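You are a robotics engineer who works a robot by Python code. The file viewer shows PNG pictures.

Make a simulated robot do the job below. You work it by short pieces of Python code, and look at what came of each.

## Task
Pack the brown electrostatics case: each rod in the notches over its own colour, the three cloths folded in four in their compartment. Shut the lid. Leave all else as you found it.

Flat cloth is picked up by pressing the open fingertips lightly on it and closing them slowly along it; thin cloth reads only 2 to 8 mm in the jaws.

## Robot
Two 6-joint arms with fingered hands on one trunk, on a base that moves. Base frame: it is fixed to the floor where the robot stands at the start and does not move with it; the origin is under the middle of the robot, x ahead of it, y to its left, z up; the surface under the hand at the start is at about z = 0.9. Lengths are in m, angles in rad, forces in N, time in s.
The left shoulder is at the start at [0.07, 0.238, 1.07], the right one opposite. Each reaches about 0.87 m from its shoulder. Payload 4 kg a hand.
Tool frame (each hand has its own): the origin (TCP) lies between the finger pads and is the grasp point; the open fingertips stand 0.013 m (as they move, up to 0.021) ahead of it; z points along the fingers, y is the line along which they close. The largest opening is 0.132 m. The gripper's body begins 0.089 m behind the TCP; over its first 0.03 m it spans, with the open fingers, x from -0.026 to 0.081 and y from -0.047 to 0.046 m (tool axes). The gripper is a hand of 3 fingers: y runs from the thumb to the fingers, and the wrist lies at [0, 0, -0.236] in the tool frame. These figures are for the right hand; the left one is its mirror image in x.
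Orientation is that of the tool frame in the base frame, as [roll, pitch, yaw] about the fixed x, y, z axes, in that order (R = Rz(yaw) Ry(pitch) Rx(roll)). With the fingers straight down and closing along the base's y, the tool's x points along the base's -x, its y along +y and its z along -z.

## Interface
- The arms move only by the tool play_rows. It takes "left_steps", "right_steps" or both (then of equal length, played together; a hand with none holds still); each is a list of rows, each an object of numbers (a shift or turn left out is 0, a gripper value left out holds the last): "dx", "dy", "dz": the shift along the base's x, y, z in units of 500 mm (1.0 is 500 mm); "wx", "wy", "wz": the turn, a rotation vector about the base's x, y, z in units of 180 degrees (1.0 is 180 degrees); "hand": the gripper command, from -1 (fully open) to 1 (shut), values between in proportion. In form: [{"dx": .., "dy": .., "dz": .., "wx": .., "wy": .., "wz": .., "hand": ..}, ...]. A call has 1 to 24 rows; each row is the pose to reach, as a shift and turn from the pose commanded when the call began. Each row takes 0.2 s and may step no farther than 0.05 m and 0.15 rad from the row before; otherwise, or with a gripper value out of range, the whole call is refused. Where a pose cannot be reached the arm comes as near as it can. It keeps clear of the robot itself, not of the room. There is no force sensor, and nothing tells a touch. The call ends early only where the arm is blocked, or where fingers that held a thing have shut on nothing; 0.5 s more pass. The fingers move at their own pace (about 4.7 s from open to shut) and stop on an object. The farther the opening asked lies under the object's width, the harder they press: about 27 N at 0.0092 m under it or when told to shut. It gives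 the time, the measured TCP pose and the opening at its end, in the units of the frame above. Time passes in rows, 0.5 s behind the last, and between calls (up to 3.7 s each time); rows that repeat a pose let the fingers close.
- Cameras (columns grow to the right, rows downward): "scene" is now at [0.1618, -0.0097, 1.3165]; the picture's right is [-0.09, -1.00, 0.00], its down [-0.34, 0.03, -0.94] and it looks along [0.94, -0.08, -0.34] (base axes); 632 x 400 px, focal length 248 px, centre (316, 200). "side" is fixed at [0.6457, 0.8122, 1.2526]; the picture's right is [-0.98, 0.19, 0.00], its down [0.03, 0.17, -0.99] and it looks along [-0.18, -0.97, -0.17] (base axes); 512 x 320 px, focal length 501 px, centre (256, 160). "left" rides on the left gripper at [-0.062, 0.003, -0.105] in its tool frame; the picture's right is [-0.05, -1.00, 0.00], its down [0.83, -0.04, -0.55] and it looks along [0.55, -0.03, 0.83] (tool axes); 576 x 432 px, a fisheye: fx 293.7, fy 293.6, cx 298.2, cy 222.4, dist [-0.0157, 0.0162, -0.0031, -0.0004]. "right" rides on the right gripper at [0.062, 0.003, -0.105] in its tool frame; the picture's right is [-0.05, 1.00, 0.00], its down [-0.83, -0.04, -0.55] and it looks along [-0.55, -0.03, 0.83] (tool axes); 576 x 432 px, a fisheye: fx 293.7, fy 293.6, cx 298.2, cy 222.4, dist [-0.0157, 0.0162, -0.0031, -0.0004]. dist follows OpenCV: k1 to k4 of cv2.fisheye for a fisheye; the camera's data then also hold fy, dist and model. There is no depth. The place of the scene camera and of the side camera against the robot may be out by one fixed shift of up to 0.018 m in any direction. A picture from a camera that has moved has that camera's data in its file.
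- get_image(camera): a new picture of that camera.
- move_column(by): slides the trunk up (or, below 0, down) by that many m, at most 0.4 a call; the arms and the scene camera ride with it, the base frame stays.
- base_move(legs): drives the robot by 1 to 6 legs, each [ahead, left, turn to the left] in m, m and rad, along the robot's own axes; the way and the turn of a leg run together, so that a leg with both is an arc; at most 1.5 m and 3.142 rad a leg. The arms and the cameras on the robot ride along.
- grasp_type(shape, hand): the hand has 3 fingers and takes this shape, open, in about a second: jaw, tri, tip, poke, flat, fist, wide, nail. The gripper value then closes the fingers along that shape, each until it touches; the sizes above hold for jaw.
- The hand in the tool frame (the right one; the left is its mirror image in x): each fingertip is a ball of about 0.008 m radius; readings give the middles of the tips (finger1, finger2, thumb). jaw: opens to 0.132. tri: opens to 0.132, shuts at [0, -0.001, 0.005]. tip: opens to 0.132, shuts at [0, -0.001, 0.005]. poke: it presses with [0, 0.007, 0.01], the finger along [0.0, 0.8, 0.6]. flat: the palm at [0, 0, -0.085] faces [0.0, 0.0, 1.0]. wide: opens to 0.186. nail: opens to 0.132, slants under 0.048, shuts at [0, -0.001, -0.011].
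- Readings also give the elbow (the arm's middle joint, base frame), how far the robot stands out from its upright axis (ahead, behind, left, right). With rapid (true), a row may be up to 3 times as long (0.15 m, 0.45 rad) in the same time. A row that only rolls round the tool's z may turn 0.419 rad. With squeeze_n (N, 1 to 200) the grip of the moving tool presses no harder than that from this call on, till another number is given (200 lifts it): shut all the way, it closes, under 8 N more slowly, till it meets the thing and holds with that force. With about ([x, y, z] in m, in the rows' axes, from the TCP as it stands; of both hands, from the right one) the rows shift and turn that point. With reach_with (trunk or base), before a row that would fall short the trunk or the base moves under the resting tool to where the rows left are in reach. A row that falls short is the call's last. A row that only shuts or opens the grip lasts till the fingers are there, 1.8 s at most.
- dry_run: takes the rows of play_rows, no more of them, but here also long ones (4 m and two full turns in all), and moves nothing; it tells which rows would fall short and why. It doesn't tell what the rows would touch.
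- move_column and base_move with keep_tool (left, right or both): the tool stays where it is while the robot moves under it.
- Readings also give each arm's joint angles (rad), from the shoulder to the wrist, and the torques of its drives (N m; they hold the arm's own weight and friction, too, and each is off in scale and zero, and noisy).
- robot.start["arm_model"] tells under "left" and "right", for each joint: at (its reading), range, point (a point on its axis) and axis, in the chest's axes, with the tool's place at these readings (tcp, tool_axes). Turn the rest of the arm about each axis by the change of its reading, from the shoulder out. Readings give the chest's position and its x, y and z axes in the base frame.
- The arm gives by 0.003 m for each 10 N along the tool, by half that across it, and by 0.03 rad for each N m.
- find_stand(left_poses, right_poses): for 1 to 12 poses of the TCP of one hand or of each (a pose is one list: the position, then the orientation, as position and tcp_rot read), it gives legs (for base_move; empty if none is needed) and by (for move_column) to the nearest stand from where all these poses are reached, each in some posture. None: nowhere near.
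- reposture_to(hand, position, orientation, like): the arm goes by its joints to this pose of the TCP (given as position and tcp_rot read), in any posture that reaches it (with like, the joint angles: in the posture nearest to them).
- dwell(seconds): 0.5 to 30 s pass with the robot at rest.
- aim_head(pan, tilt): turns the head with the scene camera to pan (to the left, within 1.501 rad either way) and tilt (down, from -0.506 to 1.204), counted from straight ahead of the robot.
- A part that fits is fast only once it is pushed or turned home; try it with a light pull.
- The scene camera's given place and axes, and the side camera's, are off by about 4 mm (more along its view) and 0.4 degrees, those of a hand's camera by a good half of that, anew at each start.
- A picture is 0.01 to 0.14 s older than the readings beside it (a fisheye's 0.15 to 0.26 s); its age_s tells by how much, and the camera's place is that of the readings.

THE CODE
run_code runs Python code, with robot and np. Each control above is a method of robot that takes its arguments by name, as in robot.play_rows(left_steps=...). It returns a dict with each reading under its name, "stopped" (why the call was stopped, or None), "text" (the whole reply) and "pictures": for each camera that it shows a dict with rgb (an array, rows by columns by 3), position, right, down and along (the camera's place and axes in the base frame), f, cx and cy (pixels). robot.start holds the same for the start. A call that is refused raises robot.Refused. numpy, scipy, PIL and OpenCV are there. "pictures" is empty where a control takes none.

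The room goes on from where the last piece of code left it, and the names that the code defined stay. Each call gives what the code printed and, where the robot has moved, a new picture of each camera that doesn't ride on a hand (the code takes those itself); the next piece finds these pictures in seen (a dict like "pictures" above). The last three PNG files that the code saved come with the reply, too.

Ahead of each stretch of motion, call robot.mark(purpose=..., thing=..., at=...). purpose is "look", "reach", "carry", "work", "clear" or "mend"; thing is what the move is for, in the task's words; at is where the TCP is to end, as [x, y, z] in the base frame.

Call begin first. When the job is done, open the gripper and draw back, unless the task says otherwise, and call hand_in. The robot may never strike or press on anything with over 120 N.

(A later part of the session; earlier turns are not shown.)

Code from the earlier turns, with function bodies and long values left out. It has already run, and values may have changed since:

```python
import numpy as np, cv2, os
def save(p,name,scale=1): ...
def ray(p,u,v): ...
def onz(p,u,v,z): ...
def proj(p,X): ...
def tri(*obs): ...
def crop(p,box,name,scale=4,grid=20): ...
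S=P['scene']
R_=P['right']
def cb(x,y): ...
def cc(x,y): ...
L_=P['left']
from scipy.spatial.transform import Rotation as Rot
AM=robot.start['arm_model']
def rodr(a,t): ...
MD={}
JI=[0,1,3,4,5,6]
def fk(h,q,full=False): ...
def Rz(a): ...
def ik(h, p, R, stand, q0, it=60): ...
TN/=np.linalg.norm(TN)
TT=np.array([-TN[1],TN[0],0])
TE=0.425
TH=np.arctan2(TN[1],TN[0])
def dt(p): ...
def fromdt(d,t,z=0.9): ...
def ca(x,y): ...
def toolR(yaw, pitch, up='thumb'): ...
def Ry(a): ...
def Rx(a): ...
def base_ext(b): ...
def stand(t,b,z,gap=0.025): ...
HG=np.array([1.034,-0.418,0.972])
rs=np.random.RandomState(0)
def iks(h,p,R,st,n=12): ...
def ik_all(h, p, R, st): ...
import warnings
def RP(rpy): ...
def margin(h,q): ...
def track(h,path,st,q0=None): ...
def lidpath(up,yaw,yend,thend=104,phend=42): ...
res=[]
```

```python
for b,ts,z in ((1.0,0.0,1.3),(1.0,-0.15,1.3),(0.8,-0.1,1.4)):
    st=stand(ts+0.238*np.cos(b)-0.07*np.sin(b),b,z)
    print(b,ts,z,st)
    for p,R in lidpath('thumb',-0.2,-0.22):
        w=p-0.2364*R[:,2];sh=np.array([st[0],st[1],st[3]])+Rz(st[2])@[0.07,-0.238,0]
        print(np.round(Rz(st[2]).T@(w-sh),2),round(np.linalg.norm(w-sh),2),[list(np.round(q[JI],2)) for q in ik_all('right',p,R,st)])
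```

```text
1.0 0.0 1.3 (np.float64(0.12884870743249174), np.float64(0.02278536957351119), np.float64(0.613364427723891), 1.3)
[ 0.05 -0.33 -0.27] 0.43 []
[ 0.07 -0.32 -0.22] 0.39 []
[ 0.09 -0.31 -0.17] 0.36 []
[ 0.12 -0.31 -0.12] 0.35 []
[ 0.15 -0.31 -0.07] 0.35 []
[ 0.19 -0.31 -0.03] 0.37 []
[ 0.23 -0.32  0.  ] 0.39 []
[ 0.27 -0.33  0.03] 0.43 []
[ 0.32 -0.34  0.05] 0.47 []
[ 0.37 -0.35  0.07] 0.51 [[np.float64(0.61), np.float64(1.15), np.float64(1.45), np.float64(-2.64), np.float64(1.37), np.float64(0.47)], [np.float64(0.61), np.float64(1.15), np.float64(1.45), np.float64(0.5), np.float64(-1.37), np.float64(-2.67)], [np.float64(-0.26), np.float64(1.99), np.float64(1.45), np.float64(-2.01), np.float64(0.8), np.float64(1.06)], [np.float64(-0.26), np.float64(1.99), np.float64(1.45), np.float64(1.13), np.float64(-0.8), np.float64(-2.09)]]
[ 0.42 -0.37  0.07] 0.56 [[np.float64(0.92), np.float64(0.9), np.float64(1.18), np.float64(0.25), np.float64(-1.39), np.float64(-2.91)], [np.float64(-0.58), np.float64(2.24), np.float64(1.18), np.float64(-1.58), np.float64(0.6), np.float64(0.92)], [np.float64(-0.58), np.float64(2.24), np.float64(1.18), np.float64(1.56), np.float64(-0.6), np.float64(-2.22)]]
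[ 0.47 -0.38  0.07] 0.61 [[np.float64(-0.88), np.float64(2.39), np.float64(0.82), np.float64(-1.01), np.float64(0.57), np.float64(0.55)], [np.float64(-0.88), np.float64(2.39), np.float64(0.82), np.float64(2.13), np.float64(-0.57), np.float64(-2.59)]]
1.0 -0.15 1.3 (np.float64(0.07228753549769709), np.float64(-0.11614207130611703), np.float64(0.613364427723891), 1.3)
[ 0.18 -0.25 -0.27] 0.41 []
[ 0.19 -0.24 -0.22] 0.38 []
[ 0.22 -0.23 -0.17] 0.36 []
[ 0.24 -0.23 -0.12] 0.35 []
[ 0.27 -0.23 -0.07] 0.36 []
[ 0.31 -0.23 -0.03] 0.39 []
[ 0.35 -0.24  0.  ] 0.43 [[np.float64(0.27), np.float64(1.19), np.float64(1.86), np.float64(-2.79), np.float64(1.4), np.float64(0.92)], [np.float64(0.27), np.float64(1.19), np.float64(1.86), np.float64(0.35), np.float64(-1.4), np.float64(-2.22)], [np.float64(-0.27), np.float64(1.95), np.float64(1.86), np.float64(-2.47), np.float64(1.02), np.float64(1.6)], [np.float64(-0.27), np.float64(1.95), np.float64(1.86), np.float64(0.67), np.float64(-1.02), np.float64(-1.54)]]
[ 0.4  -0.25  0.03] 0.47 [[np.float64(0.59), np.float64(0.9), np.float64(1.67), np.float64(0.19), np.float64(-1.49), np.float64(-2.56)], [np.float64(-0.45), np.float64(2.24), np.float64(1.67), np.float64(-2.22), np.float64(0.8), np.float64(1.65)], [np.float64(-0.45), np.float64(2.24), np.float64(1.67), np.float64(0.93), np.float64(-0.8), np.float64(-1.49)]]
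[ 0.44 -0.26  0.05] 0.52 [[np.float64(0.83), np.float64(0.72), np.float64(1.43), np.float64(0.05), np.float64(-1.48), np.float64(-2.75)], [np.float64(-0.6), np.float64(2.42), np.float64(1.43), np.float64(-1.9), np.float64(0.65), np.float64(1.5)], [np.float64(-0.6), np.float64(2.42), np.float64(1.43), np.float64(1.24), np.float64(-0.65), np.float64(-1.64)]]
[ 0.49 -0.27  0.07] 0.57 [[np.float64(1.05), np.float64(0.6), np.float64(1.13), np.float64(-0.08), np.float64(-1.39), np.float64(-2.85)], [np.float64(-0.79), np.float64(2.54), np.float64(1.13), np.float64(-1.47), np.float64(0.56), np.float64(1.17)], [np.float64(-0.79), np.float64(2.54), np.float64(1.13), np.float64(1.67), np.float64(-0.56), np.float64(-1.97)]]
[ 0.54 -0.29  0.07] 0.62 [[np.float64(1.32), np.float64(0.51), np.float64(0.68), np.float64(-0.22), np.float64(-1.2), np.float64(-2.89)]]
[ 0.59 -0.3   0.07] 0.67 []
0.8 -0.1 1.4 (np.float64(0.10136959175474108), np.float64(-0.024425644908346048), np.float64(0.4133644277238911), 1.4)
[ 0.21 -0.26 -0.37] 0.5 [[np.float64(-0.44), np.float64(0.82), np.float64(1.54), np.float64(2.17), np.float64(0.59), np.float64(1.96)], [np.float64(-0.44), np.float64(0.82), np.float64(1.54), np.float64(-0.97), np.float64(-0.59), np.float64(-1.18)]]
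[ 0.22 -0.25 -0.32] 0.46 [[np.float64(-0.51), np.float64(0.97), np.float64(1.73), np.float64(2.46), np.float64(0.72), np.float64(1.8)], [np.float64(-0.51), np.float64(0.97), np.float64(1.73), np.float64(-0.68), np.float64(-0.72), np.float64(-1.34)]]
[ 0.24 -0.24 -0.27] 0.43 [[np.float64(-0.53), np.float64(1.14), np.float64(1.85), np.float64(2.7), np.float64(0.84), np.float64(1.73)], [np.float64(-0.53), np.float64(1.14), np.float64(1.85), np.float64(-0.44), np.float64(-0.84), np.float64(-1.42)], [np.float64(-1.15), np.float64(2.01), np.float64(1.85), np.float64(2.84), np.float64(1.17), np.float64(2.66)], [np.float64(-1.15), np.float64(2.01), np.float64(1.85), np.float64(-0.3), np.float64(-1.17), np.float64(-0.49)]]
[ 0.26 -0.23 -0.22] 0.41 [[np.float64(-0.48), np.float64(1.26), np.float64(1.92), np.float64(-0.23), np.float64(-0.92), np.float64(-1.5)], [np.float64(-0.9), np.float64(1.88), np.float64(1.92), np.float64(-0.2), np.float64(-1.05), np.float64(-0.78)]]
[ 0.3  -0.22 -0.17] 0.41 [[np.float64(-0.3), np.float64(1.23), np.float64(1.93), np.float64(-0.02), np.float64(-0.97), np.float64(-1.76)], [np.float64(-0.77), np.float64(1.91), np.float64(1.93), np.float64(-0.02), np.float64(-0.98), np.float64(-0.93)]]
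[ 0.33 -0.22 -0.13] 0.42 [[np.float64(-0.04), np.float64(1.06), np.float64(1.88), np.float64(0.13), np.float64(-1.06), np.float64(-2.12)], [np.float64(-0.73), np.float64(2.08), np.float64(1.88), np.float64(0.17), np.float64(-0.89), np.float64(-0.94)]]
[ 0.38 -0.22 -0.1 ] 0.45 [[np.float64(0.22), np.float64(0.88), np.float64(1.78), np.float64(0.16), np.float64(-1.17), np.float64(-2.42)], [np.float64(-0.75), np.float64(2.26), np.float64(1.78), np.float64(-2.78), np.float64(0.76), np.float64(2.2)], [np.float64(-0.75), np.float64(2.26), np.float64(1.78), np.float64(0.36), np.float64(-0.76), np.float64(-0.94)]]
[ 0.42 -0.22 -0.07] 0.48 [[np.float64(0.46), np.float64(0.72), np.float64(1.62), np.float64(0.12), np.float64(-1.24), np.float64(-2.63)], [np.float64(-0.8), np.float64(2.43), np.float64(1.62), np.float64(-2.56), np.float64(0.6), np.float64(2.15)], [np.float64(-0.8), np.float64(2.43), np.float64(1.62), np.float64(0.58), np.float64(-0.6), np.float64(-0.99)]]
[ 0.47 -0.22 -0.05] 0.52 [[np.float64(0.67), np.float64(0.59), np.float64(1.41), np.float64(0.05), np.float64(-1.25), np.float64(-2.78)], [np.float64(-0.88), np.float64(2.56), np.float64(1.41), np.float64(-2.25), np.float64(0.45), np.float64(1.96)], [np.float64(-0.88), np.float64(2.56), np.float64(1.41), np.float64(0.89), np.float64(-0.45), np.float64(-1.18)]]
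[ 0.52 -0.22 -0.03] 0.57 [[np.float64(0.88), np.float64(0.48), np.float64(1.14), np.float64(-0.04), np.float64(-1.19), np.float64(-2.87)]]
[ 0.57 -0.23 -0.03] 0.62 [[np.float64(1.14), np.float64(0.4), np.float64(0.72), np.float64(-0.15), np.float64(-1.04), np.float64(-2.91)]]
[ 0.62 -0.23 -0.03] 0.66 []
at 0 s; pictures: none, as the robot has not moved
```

```python
def f2(a,n=2): return [round(float(x),n) for x in np.ravel(a)]
res=[]
for yend,thend in ((-0.418,95),(-0.3,100),(-0.2,100),(-0.2,105)):
  rr=[]
  for yaw in (-0.1,-0.3):
   path=lidpath('fingers',yaw,yend,thend,38)
   for b in (0.5,0.65,0.8,0.95):
    for ts in (-0.2,-0.1,0,0.1,0.2):
     for z in (1.3,1.38,1.46):
      st=stand(ts+0.238*np.cos(b)-0.07*np.sin(b),b,z)
      r=track('right',path,st)
      if r: rr.append((round(r[0][0],2),yaw,b,ts,z,f2(r[0][1][0][JI]),f2(r[0][1][-1][JI])))
  rr.sort(key=lambda r:-r[0]);print(yend,thend)
  for r in rr[:6]: print('  ',r)
```

```text
-0.418 95
   (np.float64(-0.0), -0.3, 0.95, -0.2, 1.38, [-0.31, 0.66, 1.65, -0.8, -0.89, 1.61], [1.39, 0.62, 0.25, -0.28, -0.79, 0.25])
-0.3 100
   (np.float64(0.21), -0.3, 0.95, -0.1, 1.46, [-0.43, 0.68, 1.37, -1.1, -0.73, 2.08], [1.07, 0.59, 0.53, -0.2, -0.83, 0.37])
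-0.2 100
   (np.float64(0.29), -0.3, 0.65, 0, 1.46, [-0.24, 0.68, 1.16, -1.57, -0.39, 2.4], [1.13, 0.3, 0.54, -0.3, -0.83, 0.3])
   (np.float64(0.12), -0.3, 0.95, -0.1, 1.46, [-0.43, 0.68, 1.37, -1.1, -0.73, 2.08], [1.2, 0.42, 0.37, -0.46, -0.83, 0.55])
-0.2 105
at 0 s; pictures: none, as the robot has not moved
```

```python
for q,z in [((676,102),0.03),((676,102),0.08),((690,92),0.24),((720,110),0.24),((675,65),0.24),((690,92),0.15)]:
    X=onz(R_,q[0]/2,q[1]/2,z);print(X,X[0]*np.cos(.65)-X[1]*np.sin(.65))
robot.mark(purpose='reach',thing='lid of the case',at=[0.27,-0.355,1.52])
r=robot.move_column(by=0.39);print(r['text'])
r=robot.aim_head(pan=0.0,tilt=0.80)
S1=robot.get_image(camera='scene')['pictures']['scene'];print({k:v for k,v in S1.items() if k!='rgb'})
crop(S1,(100,40,360,300),'a.png',5)
crop(S1,(300,60,560,260),'b.png',5)
```

```text
[ 0.2193 -0.1955  0.03  ] 0.29292086160639497
[ 0.219  -0.2019  0.08  ] 0.29655792419537885
[ 0.2004 -0.199   0.24  ] 0.2799854715849267
[ 0.2308 -0.1494  0.24  ] 0.2741107943540133
[ 0.1537 -0.2223  0.24  ] 0.25688667785212416
[ 0.1995 -0.1853  0.15  ] 0.27091515812904154
time_s: 5.2
left_position: [0.3141, 0.3263, 1.4486]
left_tcp_rot: [-3.142, -0.002, 3.142]
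left_finger_gap: 0.1319
left_shape: jaw
left_fingertips: [[-0.0116, 0.0737, 0.0053], [0.0114, 0.0747, 0.0055], [0.0007, -0.0747, 0.0041]]
left_joint angles: [0.333, 2.557, 0.0, 2.192, -0.559, 1.377, -1.237]
left_joint torques: [2.74, 6.05, 0.61, -5.15, -0.01, 0.02, -0.06]
left_elbow: [0.011, 0.414, 1.722]
right_position: [0.2736, -0.3551, 1.5305]
right_tcp_rot: [3.142, 0.0, -3.142]
right_finger_gap: 0.1319
right_shape: jaw
right_fingertips: [[0.0115, 0.0742, 0.0049], [-0.0119, 0.0737, 0.0044], [0.0003, -0.0741, 0.0037]]
right_joint angles: [0.506, 2.541, 0.0, 2.028, -0.52, 1.686, 1.824]
right_joint torques: [0.08, 5.42, 0.26, -6.44, 0.1, -0.02, -0.04]
right_elbow: [-0.032, -0.419, 1.705]
trunk travel left (down, up): [-0.905, 0.035]
robot x, y, heading: [0.0022, -0.0005, -0.002]
stands out: [0.4, 0.24, 0.49, 0.49]
chest position: [0.0012, -0.0001, 1.459]
chest axes: [[1.0, 0.0, -0.0008], [0.0, 1.0, 0.0001], [0.0008, -0.0001, 1.0]]
head pan, tilt: [-0.087, 0.347]
{'position': array([ 0.1453, -0.0001,  1.6589]), 'right': array([ 0.    , -1.    , -0.0001]), 'down': array([-0.7175,  0.    , -0.6966]), 'along': array([ 0.6966,  0.0001, -0.7175]), 'f': 248.2, 'cx': 316.0, 'cy': 200.0, 'age_s': 0.035}
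at 6 s; pictures: scene, side, a.png, b.png
```

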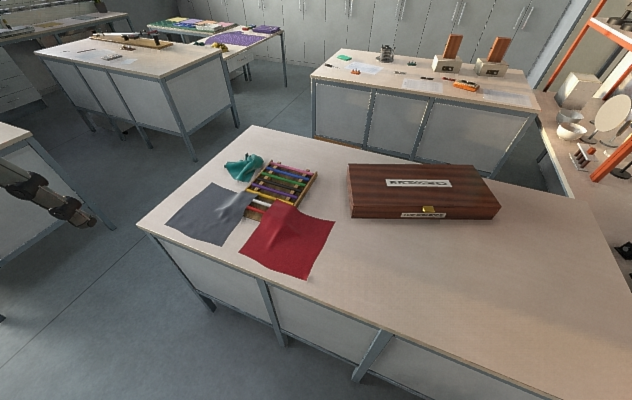

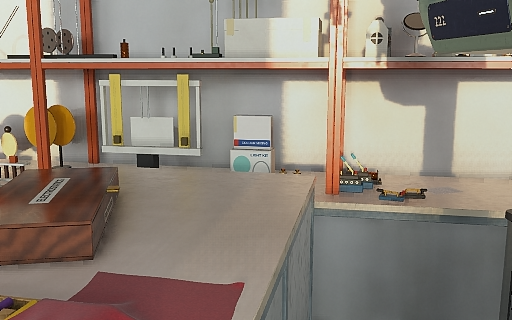

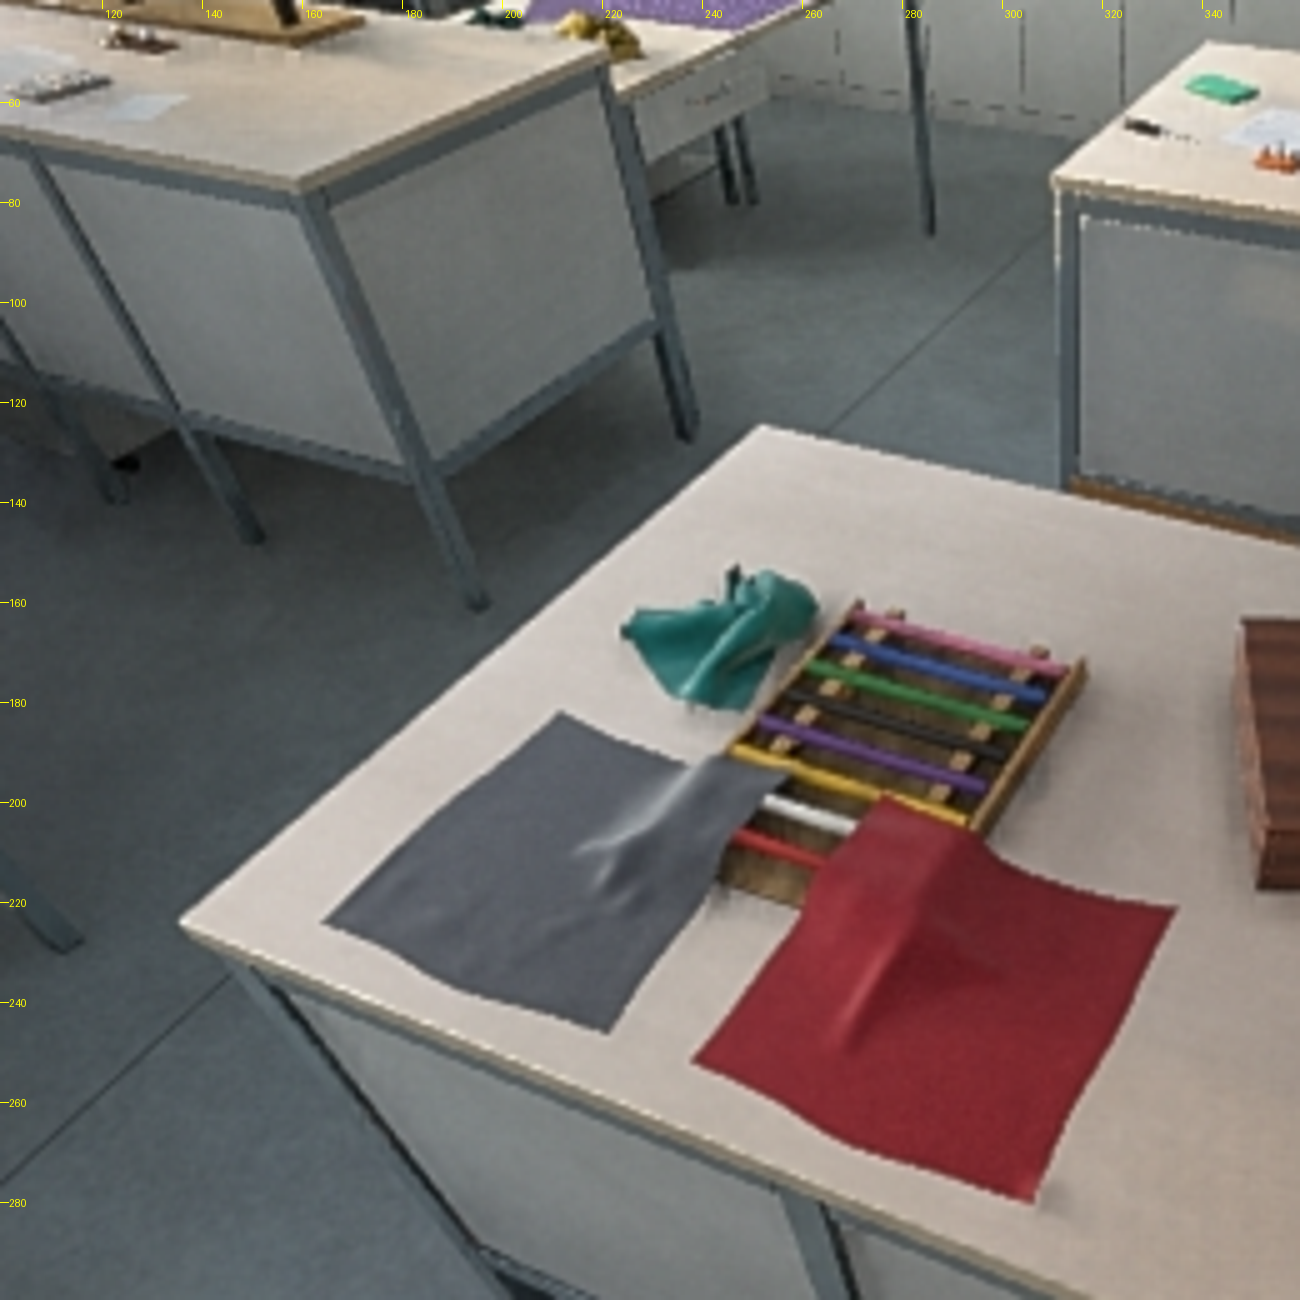

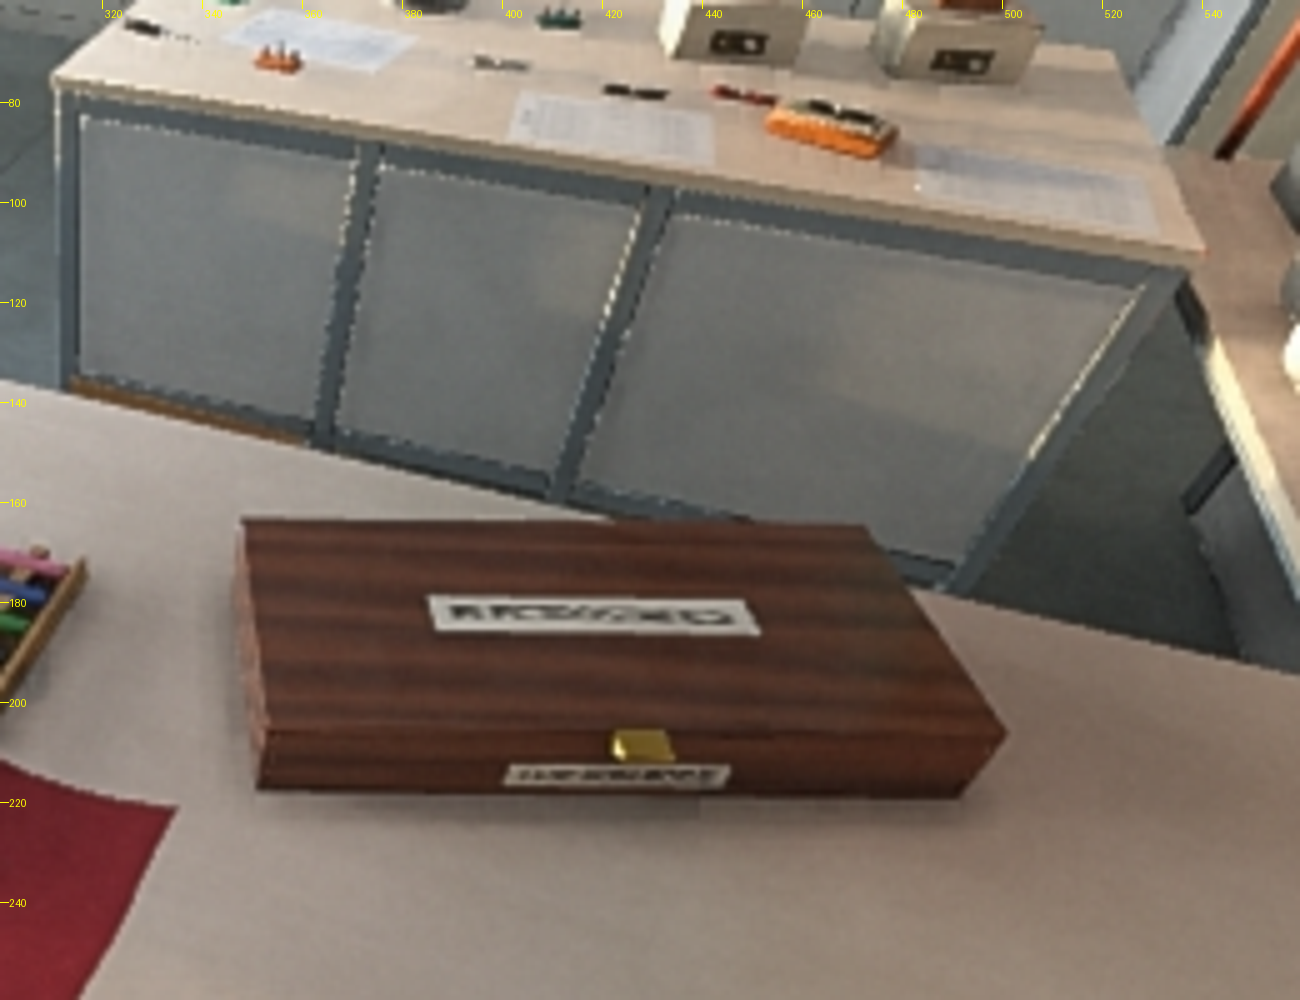

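```python
def d1(x,y): return (300+x/5-.5,60+y/5-.5)
def d0(x,y): return (100+x/5-.5,40+y/5-.5)
for n,a,b in [('TFL',cb(193,343),d1(269,728)),('BFL',cb(189,480),d1(257,790)),('TFR',cb(1284,308),d1(1008,733)),('TBR',cb(958,132),d1(864,526)),('TBL',cb(125,152),d1(243,520)),('BFR',cb(1245,438),d1(960,797)),('tabL',cb(748,352),d1(620,757)),('tabR',cb(825,349),d1(675,757)),
  ('r1',ca(597,597),d0(693,1060)),('r2',ca(1140,765),d0(1033,1202)),('r3',ca(1353,376),d0(1178,907)),('r4',ca(955,262),d0(883,797)),('g1',ca(72,457),d0(324,921)),('g2',ca(475,568),d0(608,1033)),('g3',ca(547,222),d0(561,711)),('g4',ca(835,246),d0(789,773)),('tc',(48/2.5-.3,710/2.5-.3),d0(180,921)),('tf',(557/2.5,476/2.5),d0(762,425))]:
    X,e=tri((S,*a),(S1,*b));print(n,X,dt(X),e)
st1=stand(0.147,0.65,1.46,gap=0.012);print(st1)
```

```text
TFL [ 0.7809 -0.1387  0.977 ] [0.3505 0.166 ] [array([0.5, 0. ]), array([-0.4, -0. ])]
BFL [ 0.7874 -0.1396  0.8969] [0.3569 0.1676] [array([ 0.1, -0. ]), array([-0.1, -0. ])]
TFR [ 0.7829 -0.6997  0.9693] [ 0.5639 -0.3529] [array([0.1, 0. ]), array([-0.1, -0. ])]
TBR [ 1.0308 -0.6979  0.9733] [ 0.7929 -0.2577] [array([0.1, 0. ]), array([-0.1, -0. ])]
TBL [ 1.0363 -0.1424  0.9758] [0.5885 0.2588] [array([ 0.3, -0. ]), array([-0.3, -0. ])]
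BFR [ 0.785  -0.7038  0.8915] [ 0.5674 -0.3558] [array([0.2, 0.1]), array([-0.2, -0.1])]
tabL [ 0.7525 -0.3961  0.9755] [ 0.4213 -0.0831] [array([-0.2, -0. ]), array([0.1, 0.1])]
tabR [ 0.7547 -0.4369  0.9737] [ 0.4387 -0.1201] [array([0.2, 0. ]), array([-0.1, -0. ])]
r1 [0.6276 0.2781 0.8985] [0.0514 0.4942] [array([ 0.8, -0.4]), array([-0.4,  0.2])]
r2 [0.5234 0.0328 0.894 ] [0.0474 0.2277] [array([ 0.2, -0.1]), array([-0.1,  0. ])]
r3 [ 0.7742 -0.0757  0.8917] [0.3206 0.2218] [array([ 0.1, -0. ]), array([-0.1, -0. ])]
r4 [0.8573 0.1637 0.932 ] [0.3073 0.4749] [array([ 0.1, -0. ]), array([-0.,  0.])]
g1 [0.752  0.5937 0.8993] [0.0477 0.8334] [array([ 1.2, -0.6]), array([-0.6,  0.4])]
g2 [0.6517 0.3442 0.8972] [0.0488 0.5645] [array([ 0.2, -0.1]), array([-0.1,  0.1])]
g3 [0.9987 0.4791 0.9002] [0.3194 0.8203] [array([ 0.2, -0.1]), array([-0.1,  0. ])]
g4 [0.8872 0.2452 0.9305] [0.3042 0.5617] [array([-0.2,  0. ]), array([ 0.1, -0. ])]
tc [0.7591 0.7118 0.892 ] [0.0096 0.9455] [array([ 0.4, -0.2]), array([-0.2,  0.1])]
tf [1.5383 0.3956 0.8886] [0.8506 0.9464] [array([ 0.4, -0.1]), array([-0.4,  0.1])]
(np.float64(0.16277501000707656), np.float64(0.09244577306674556), np.float64(0.26336442772389107), 1.46)
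at 6 s; pictures: none, as the robot has not moved
```

```python
from scipy.spatial.transform import Slerp
ST={}; CMD={}; GR={'left':-1.0,'right':-1.0}
def upd(r,reset=()):
    global LAST
    LAST=r
    for h in('left','right'):
        if h+'_position' in r:
            ST[h]=(np.array(r[h+'_position']),RP(r[h+'_tcp_rot']))
            if h in reset or h not in CMD: CMD[h]=ST[h]
    return r
def cur_stand():
    c=LAST['chest position'];a=LAST['chest axes'][0];return (c[0],c[1],np.arctan2(a[1],a[0]),c[2])
def Q(h): return np.array(LAST[h+'_joint angles'])
def rpy(R): return [float(x) for x in Rot.from_matrix(R).as_euler('xyz')]
def brief(r,hs=('left','right')):
    print('t',r['time_s'],'stopped:',r['stopped'],'stand',f2(cur_stand(),3))
    for h in hs: print(' ',h,r[h+'_position'],'dt',f2(dt(ST[h][0]),4),'err',f2(ST[h][0]-CMD[h][0],4),'rot',round(float(Rot.from_matrix(ST[h][1]@CMD[h][1].T).magnitude()),3),'gap',r[h+'_finger_gap'],'q',f2(Q(h)[JI]),'tq',f2(np.array(r[h+'_joint torques'])[JI],1))
def leg(a,b):
    dth=b[2]-a[2];d=Rz(a[2]).T[:2,:2]@np.array([b[0]-a[0],b[1]-a[1]])
    if abs(dth)>1e-4:
        V=np.array([[np.sin(dth),-(1-np.cos(dth))],[1-np.cos(dth),np.sin(dth)]])/dth;d=np.linalg.solve(V,d)
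    return [float(d[0]),float(d[1]),float(dth)]
def goto(*sts,**kw):
    a=cur_stand();legs=[]
    for b in sts: legs.append(leg(a,b));a=b
    r=robot.base_move(legs=legs,**kw);upd(r,('left','right'));return r
def hv(gap): return float(np.clip(1-2*gap/0.132,-1,1))
def rowsfor(h,poses):
    p0,R0=CMD[h];rows=[]
    for p,R,g in poses:
        d=(np.array(p)-p0)/0.5;w=Rot.from_matrix(R@R0.T).as_rotvec()/np.pi
        row=dict(dx=float(d[0]),dy=float(d[1]),dz=float(d[2]),wx=float(w[0]),wy=float(w[1]),wz=float(w[2]))
        if g is not None: row['hand']=float(g)
        rows.append(row)
    return rows
def play(left=None,right=None,**kw):
    P_={h:v for h,v in(('left',left),('right',right)) if v}
    n=max(len(v) for v in P_.values())
    for h in P_: P_[h]=list(P_[h])+[P_[h][-1]]*(n-len(P_[h]))
    k=int(np.ceil(n/24));cuts=np.linspace(0,n,k+1).round().astype(int)
    for i,j in zip(cuts[:-1],cuts[1:]):
        r=robot.play_rows(**{h+'_steps':rowsfor(h,v[i:j]) for h,v in P_.items()},**kw)
        for h,v in P_.items():
            CMD[h]=(np.array(v[j-1][0]),v[j-1][1])
            for x in v[i:j]:
                if x[2] is not None: GR[h]=x[2]
        upd(r)
        if r['stopped']:
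            print('STOPPED',r['text']);upd(r,tuple(P_));break
    return r
def dry(left=None,right=None):
    return robot.dry_run(**{h+'_steps':rowsfor(h,v) for h,v in(('left',left),('right',right)) if v})['text']
def seg(a,b,n=None,g=None,v=0.04,w=0.12,ease=False):
    pa,Ra=a[0],a[1];pb,Rb=np.array(b[0],float),b[1]
    rv=Rot.from_matrix(Rb@Ra.T).as_rotvec()
    if n is None: n=max(1,int(np.ceil(max(np.linalg.norm(pb-pa)/v,np.linalg.norm(rv)/w)*(1.3 if ease else 1))))
    out=[]
    for i in range(1,n+1):
        s=i/n
        if ease: s=0.5*s+0.5*(3*s*s-2*s**3)
        out.append((pa+(pb-pa)*s,Rot.from_rotvec(rv*s).as_matrix()@Ra,g))
    return out
def snap(c):
    return robot.get_image(camera=c)['pictures'][c]
upd(r,('left','right'))
robot.mark(purpose='reach',thing='lid of the case',at=[0.66,-0.39,1.04])
r=goto(st1);brief(r)
print(st1,r['robot x, y, heading'])
Rpre=Ry(np.radians(15))@toolR(-0.3,0,'fingers');ppre=np.array([0.66,-0.385,1.03])
print([f2(q[JI]) for q in ik_all('right',ppre,Rpre,cur_stand())])
print([(round(m,2),f2(Qs[0][JI]),f2(Qs[-1][JI])) for m,Qs in track('right',lidpath('fingers',-0.3,-0.2,100,38),cur_stand())])
```

```text
t 8.6 stopped: None stand [0.162, 0.094, 0.264, 1.459]
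  left [0.3784, 0.4907, 1.4484] dt [-0.2596, 0.5972] err [0.0, 0.0, 0.0] rot 0.0 gap 0.1319 q [0.33, 2.56, 2.19, -0.56, 1.38, -1.24] tq [3.1, 5.2, -5.5, -0.0, 0.1, -0.1]
  right [0.5177, -0.1774, 1.5311] dt [0.1214, 0.0309] err [0.0, 0.0, 0.0] rot 0.0 gap 0.1319 q [0.5, 2.54, 2.02, -0.52, 1.69, 1.82] tq [0.4, 5.3, -6.1, 0.0, 0.0, -0.0]
(np.float64(0.16277501000707656), np.float64(0.09244577306674556), np.float64(0.26336442772389107), 1.46) [0.1616, 0.0895, 0.267]
[[-0.87, 0.95, 1.78, 1.99, 0.85, -0.88], [-0.87, 0.95, 1.78, -1.16, -0.85, 2.27]]
[(np.float64(0.41), [-0.29, 0.69, 1.21, -1.52, -0.41, 2.37], [1.04, 0.3, 0.71, -0.27, -0.91, 0.29])]
at 9 s; pictures: scene, side
```

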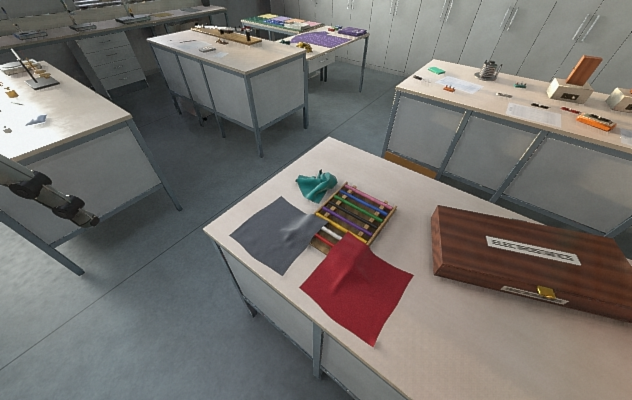

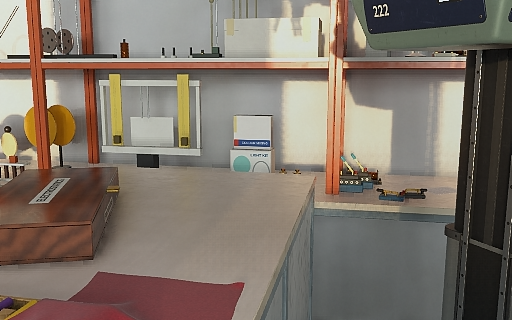

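```python
def world(h,q,st=None):
    st=st or cur_stand();x,R,pts,axs=fk(h,q,True);Rc=Rz(st[2]);o=np.array([st[0],st[1],st[3]])
    return Rc@x+o,Rc@R,(Rc@pts.T).T+o
Rpre=Ry(np.radians(18))@toolR(-0.25,0,'fingers');ppre=np.array([0.665,-0.392,1.02])
sol=ik_all('right',ppre,Rpre,cur_stand());qg=[q for q in sol if q[5]<0][0];print(f2(qg))
for s in np.linspace(0,1,9):
    x,R,pts=world('right',Q('right')*(1-s)+qg*s);print(f2(x,3),'elbow',f2(pts[2]),'wrist',f2(pts[4]))
try:
    r=robot.reposture_to(hand='right',position=f2(ppre,4),orientation=rpy(Rpre),like=f2(qg,3));upd(r,('right',));brief(r)
    H1=snap('right');save(H1,'a.png',2)
except robot.Refused as e: print(e)
```

```text
[-0.89, 1.01, 0.0, 1.74, -1.14, -0.78, 2.32]
[0.517, -0.178, 1.532] elbow [0.24, -0.32, 1.71] wrist [0.52, -0.18, 1.77]
[0.61, -0.145, 1.484] elbow [0.31, -0.35, 1.68] wrist [0.58, -0.2, 1.71]
[0.691, -0.116, 1.432] elbow [0.36, -0.37, 1.64] wrist [0.64, -0.22, 1.64]
[0.758, -0.103, 1.375] elbow [0.4, -0.39, 1.58] wrist [0.67, -0.24, 1.55]
[0.808, -0.115, 1.31] elbow [0.41, -0.41, 1.52] wrist [0.69, -0.27, 1.44]
[0.833, -0.155, 1.235] elbow [0.4, -0.42, 1.45] wrist [0.67, -0.29, 1.34]
[0.823, -0.221, 1.154] elbow [0.37, -0.42, 1.39] wrist [0.62, -0.31, 1.24]
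[0.768, -0.305, 1.077] elbow [0.32, -0.42, 1.35] wrist [0.55, -0.32, 1.15]
[0.665, -0.392, 1.02] elbow [0.25, -0.41, 1.33] wrist [0.45, -0.33, 1.09]
t 14.1 stopped: None stand [0.16, 0.09, 0.264, 1.458]
  left [0.3762, 0.4871, 1.4499] dt [-0.2602, 0.593] err [-0.0022, -0.0036, 0.0015] rot 0.004 gap 0.1319 q [0.34, 2.56, 2.19, -0.56, 1.38, -1.24] tq [2.4, 5.3, -5.1, -0.1, 0.0, -0.0]
  right [0.6648, -0.392, 1.02] dt [0.3385, -0.1124] err [0.0, 0.0, 0.0] rot 0.0 gap 0.1319 q [-0.89, 1.0, 1.75, -1.14, -0.78, 2.31] tq [-0.9, 6.4, 3.0, -0.5, -0.9, 0.0]
at 14 s; pictures: scene, side, a.png
```

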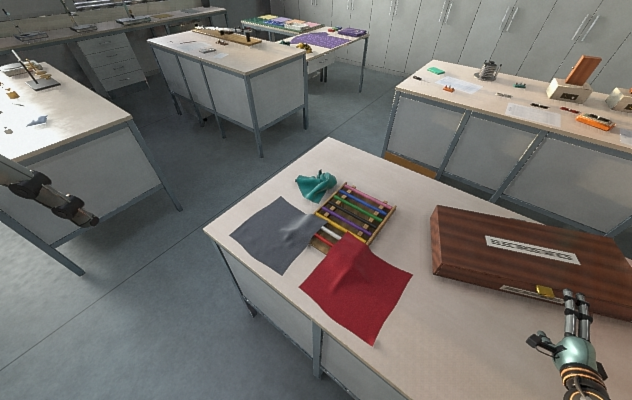

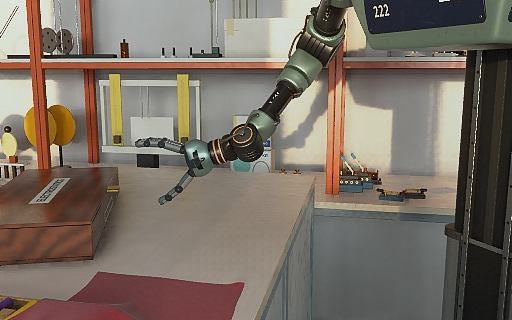

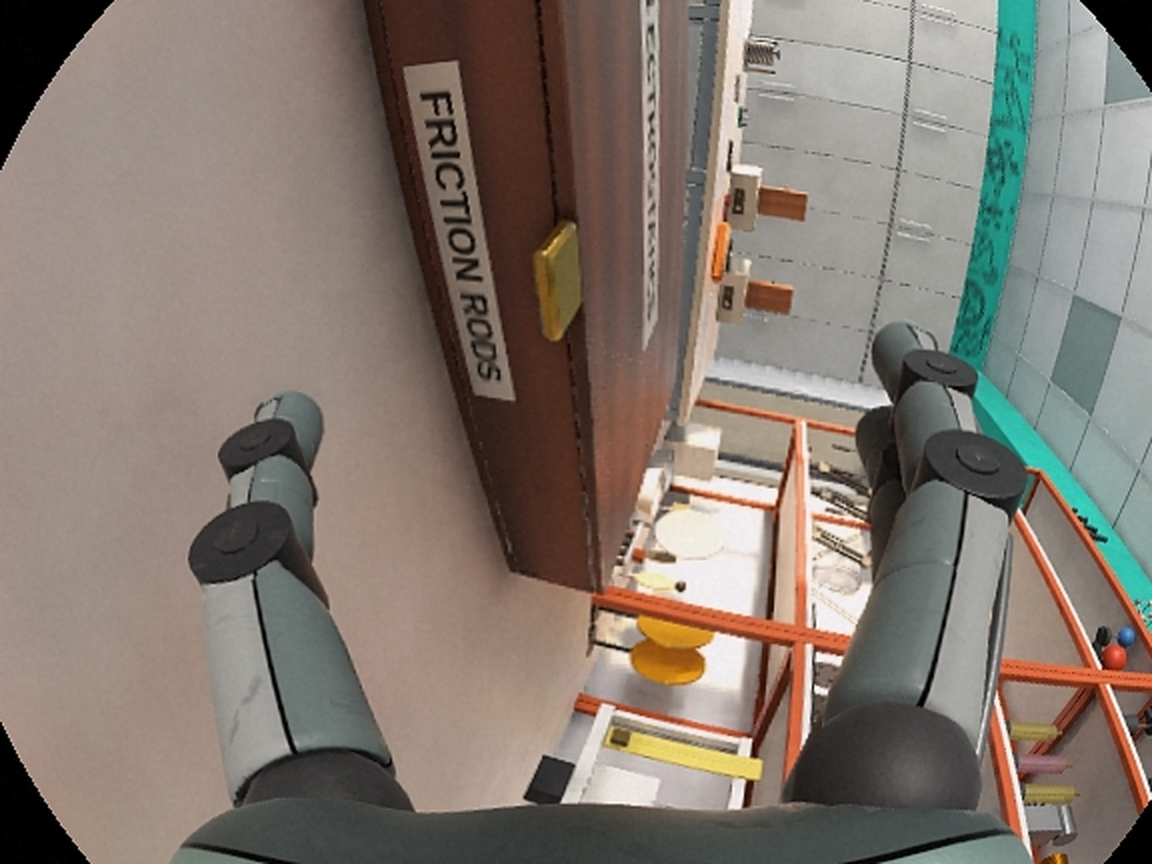

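```python
r=robot.get_image(camera='scene');print(r.keys());S2=r['pictures']['scene']
def h2(x,y): return (x/2-.25,y/2-.25)
crop(H1,(240,90,320,190),'a.png',10,10);crop(R_,(250,350,310,390),'b.png',14,10);crop(S2,(490,260,590,320),'c.png',12,10)
print('label L top',tri((H1,*h2(457,61)),(R_,*h2(635,724))))
print('label L bot',tri((H1,*h2(404,67)),(R_,*h2(635,704))))
print('label R top',tri((H1,*h2(515,401)),(R_,*h2(477,724))))
print('label R bot',tri((H1,*h2(475,395)),(R_,*h2(478,705))))
print('BFR',tri((H1,*h2(511,571)),(S1,*d1(960,797))))
print('TFR',tri((H1,*h2(602,593)),(S1,*d1(1008,733))))
```

```text
dict_keys(['stopped', 'text', 'taken', 'pictures'])
label L top (array([ 0.779 , -0.3417,  0.9336]), [array([-0.7, -0. ]), array([-0. ,  0.2])])
label L bot (array([ 0.7795, -0.3412,  0.9085]), [array([-1.9, -0.4]), array([-0.3,  0.6])])
label R top (array([ 0.7761, -0.5124,  0.9344]), [array([-0.3,  0. ]), array([0. , 0.1])])
label R bot (array([ 0.7773, -0.5147,  0.9092]), [array([-0.8,  0.1]), array([-0. ,  0.4])])
BFR (array([ 0.7718, -0.6925,  0.9036]), [array([ 1. , -0.9]), array([0.2, 0.5])])
TFR (array([ 0.774 , -0.6933,  0.9756]), [array([ 1. , -1.1]), array([0.3, 0.6])])
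at 14 s; pictures: a.png, b.png, c.png
```

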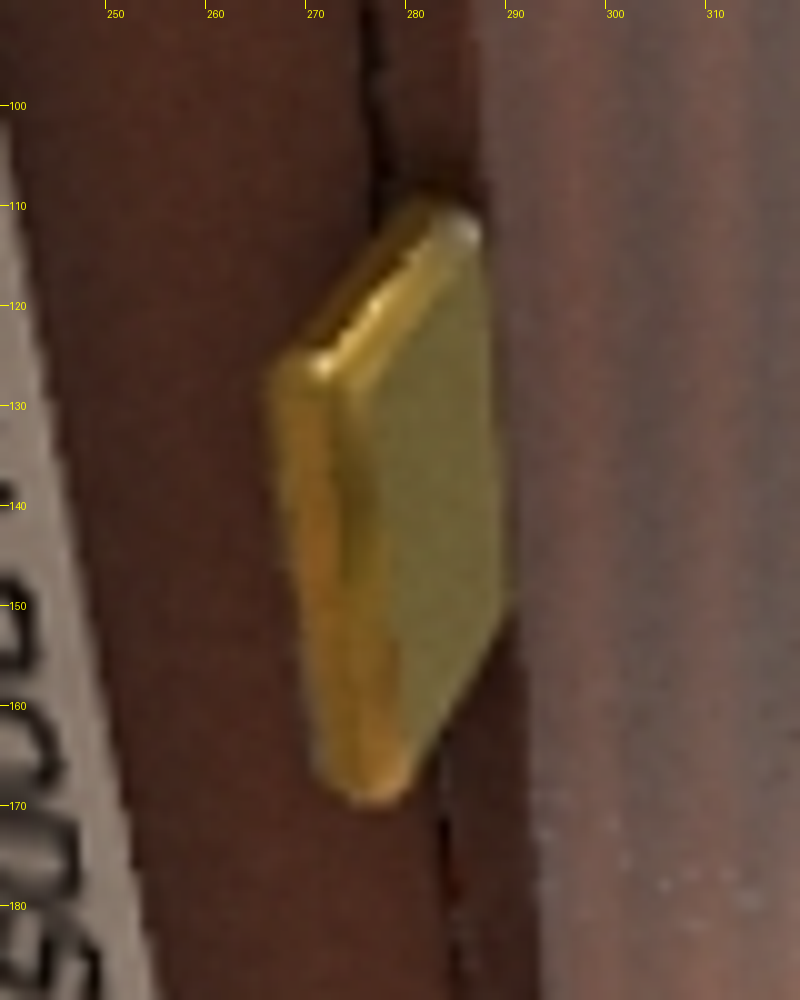

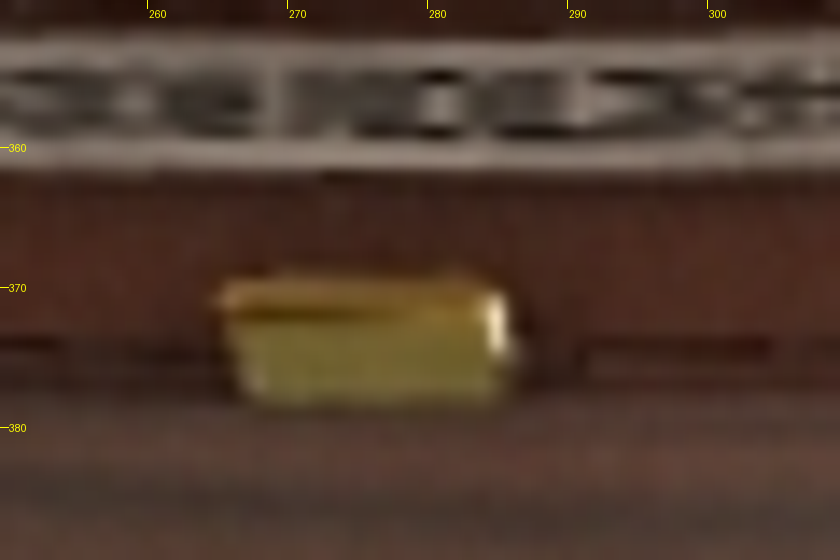

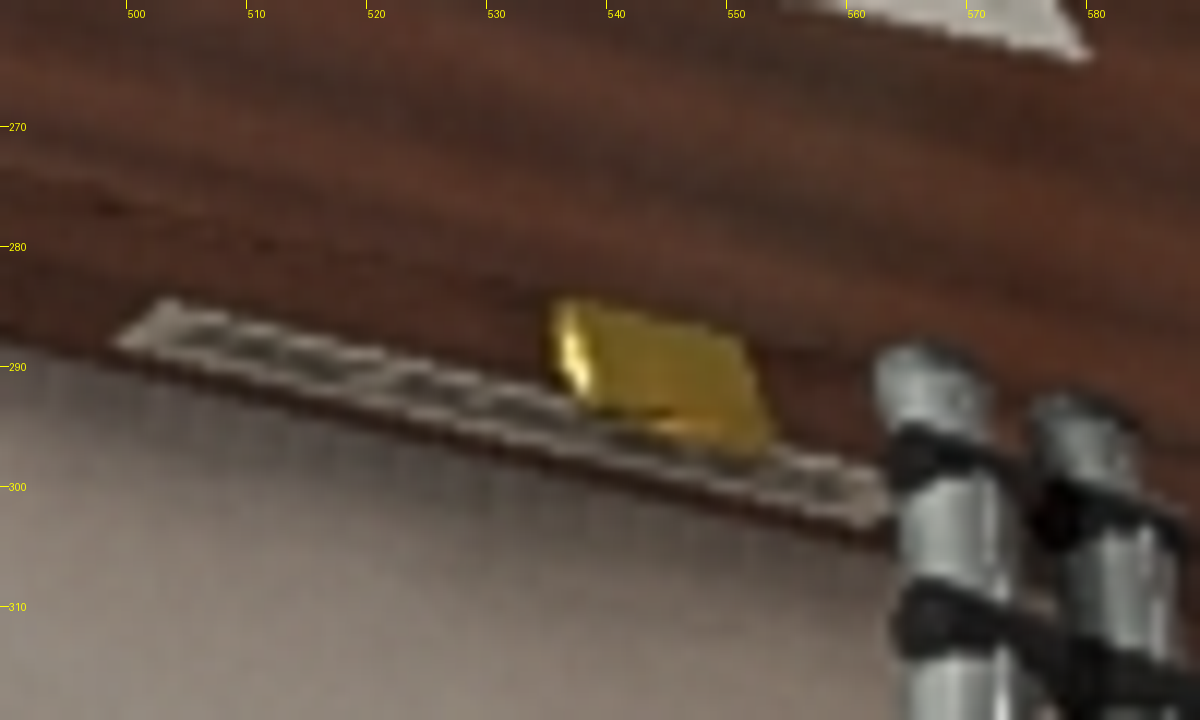

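```python
for n,a,b,c in [('outL',(271.5,126),(285.5,371),(538,293)),('outR',(276,169),(265.3,371),(553.5,296.5)),('inL',(285.5,111.5),(285.7,377.5),(536,285)),('inR',(289.5,151),(267.5,378),(551,288))]:
    print(n,tri((H1,*a),(R_,*b)),tri((H1,*a),(S2,*c)))
def onplane(p,u,v,p0,n):
    d=ray(p,u,v);o=np.array(p['position']);return o+d*((np.array(p0)-o)@n)/(d@n)
for q in [(276,100),(287,100),(284.5,185),(293.5,185)]: print(onplane(H1,*q,[0.778,-0.417,0],np.array([1,-0.012,0])))
```

```text
outL (array([ 0.7469, -0.4054,  0.9726]), [array([-2.7,  0.6]), array([0.1, 0.9])]) (array([ 0.7533, -0.4047,  0.9705]), [array([-2.1, -4.9]), array([1.8, 0.4])])
outR (array([ 0.7506, -0.4465,  0.9706]), [array([-2. ,  0.4]), array([0.1, 0.8])]) (array([ 0.7513, -0.4417,  0.9717]), [array([-0.9, -4.8]), array([1.8, 0.8])])
inL (array([ 0.7738, -0.4073,  0.9739]), [array([-1.7,  0.5]), array([0.2, 0.6])]) (array([ 0.7773, -0.4052,  0.9726]), [array([-1.9, -4. ]), array([1.6, 0.3])])
inR (array([ 0.7752, -0.4451,  0.9742]), [array([-1.2,  0.3]), array([0.1, 0.5])]) (array([ 0.7764, -0.4418,  0.9742]), [array([-1. , -3.7]), array([1.5, 0.5])])
[ 0.7782 -0.3994  0.9665]
[ 0.7782 -0.3988  0.9755]
[ 0.7772 -0.4859  0.9666]
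[ 0.7772 -0.4841  0.9756]
at 14 s; pictures: none, as the robot has not moved
```

```python
CY=-0.012 # case yaw
HG=np.array([1.031,-0.429,0.967])
def lidpose(th,u,w,y,ph,yaw,gap):
    a=np.radians(th);U=np.array([-np.cos(a),0,np.sin(a)]);W=np.array([np.sin(a),0,np.cos(a)])
    thumb=HG+Rz(CY)@(u*U+w*W+np.array([0,y,0]))
    R=Ry(np.radians(ph))@toolR(yaw,0,'fingers')
    return (thumb-R@np.array([0,-(gap/2+0.0085),0.004]),R,hv(gap))
A=lidpose(0,0.295,-0.015,0.004,15,-0.22,0.034);B=lidpose(0,0.268,-0.014,0.0,15,-0.22,0.034)
print(A[0],B[0])
rows=seg(CMD['right'],A,n=15,g=A[2],ease=True)+seg(A,B,n=4,g=B[2])
print([f2(q[JI]) for q in ik_all('right',B[0],B[1],cur_stand())])
robot.mark(purpose='reach',thing='tab of the lid',at=f2(B[0],3))
r=play(right=rows);brief(r,['right']);print(r['right_fingertips'])
H2=snap('right');save(H2,'a.png',2);crop(snap('side'),(60,130,220,250),'b.png',6)
```

```text
[ 0.7389 -0.4206  0.9776] [ 0.7658 -0.4249  0.9786]
[[-0.37, 0.76, 1.24, 1.47, 0.39, -0.55], [-0.37, 0.76, 1.24, -1.68, -0.39, 2.59]]
t 18.4 stopped: None stand [0.16, 0.091, 0.264, 1.458]
  right [0.7662, -0.4244, 0.9784] dt [0.4447, -0.1042] err [0.0004, 0.0005, -0.0002] rot 0.001 gap 0.0348 q [-0.37, 0.76, 1.24, -1.67, -0.4, 2.59] tq [1.8, 9.1, 3.2, -0.4, -0.9, 0.1]
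[[0.0124, 0.0237, 0.004], [-0.0111, 0.0242, 0.0046], [-0.0002, -0.0264, 0.0045]]
at 18 s; pictures: scene, side, a.png, b.png
```

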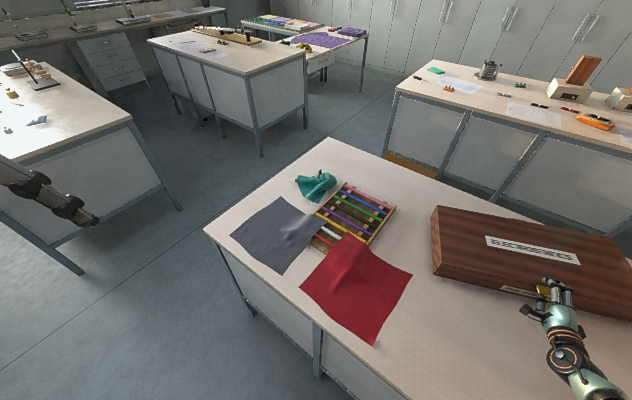

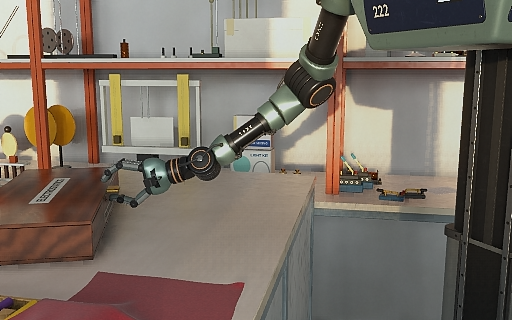

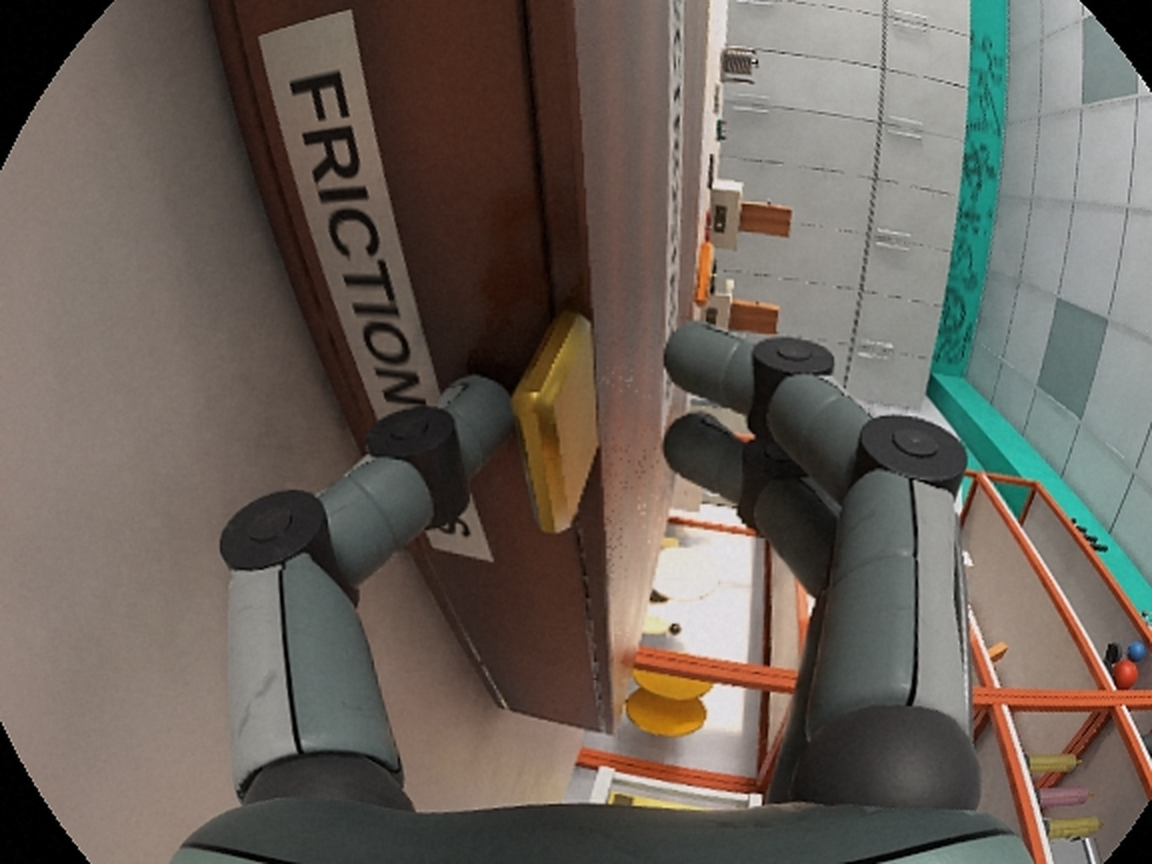

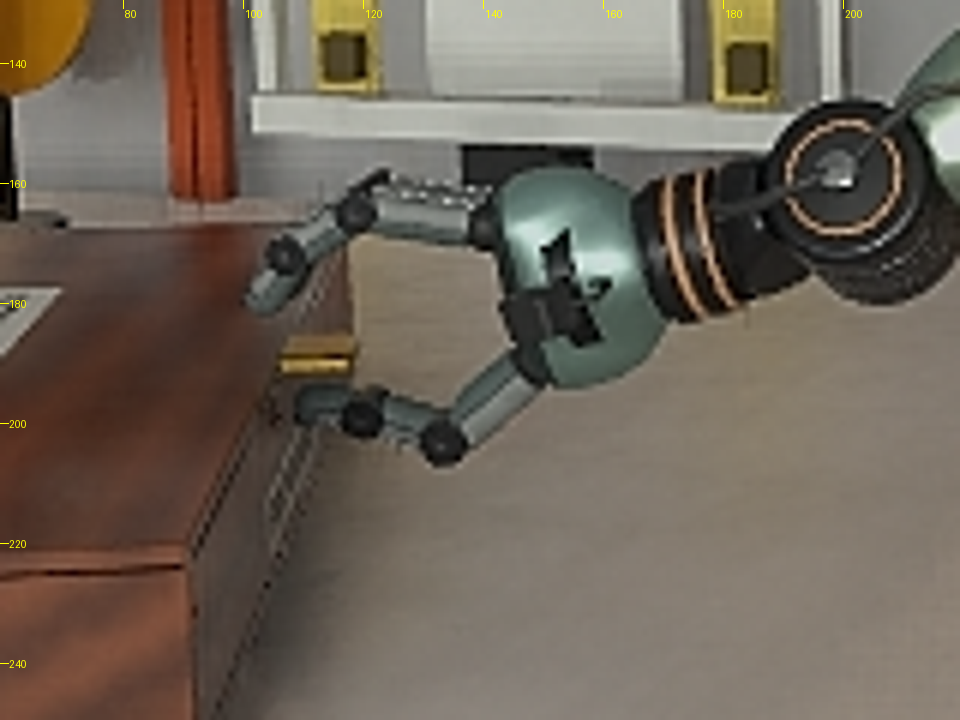

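```python
rows=[]
for th,u in [(1.2,.268),(3,.268),(5.5,.268),(9,.268),(13,.267),(17,.264),(21,.260),(25,.255)]:
    rows.append(lidpose(th,u,-0.012+0.003*min(1,th/10),0,15+th*0.2,-0.22,0.034))
robot.mark(purpose='work',thing='lid of the case',at=f2(rows[-1][0],3))
r=play(right=rows);brief(r,['right']);print(r['right_fingertips'])
H3=snap('right');save(H3,'a.png',2);crop(snap('side'),(0,90,220,270),'b.png',5)
```

```text
t 20.6 stopped: None stand [0.16, 0.09, 0.264, 1.458]
  right [0.8003, -0.4254, 1.0904] dt [0.4766, -0.0922] err [-0.0009, -0.0001, -0.0015] rot 0.009 gap 0.0338 q [-0.64, 1.26, 1.62, -0.7, -0.56, 2.12] tq [4.0, 10.9, 1.9, -1.2, -1.2, -0.0]
[[0.0124, 0.0237, 0.004], [-0.0111, 0.0242, 0.0046], [0.0004, -0.025, 0.0038]]
at 21 s; pictures: scene, side, a.png, b.png
```

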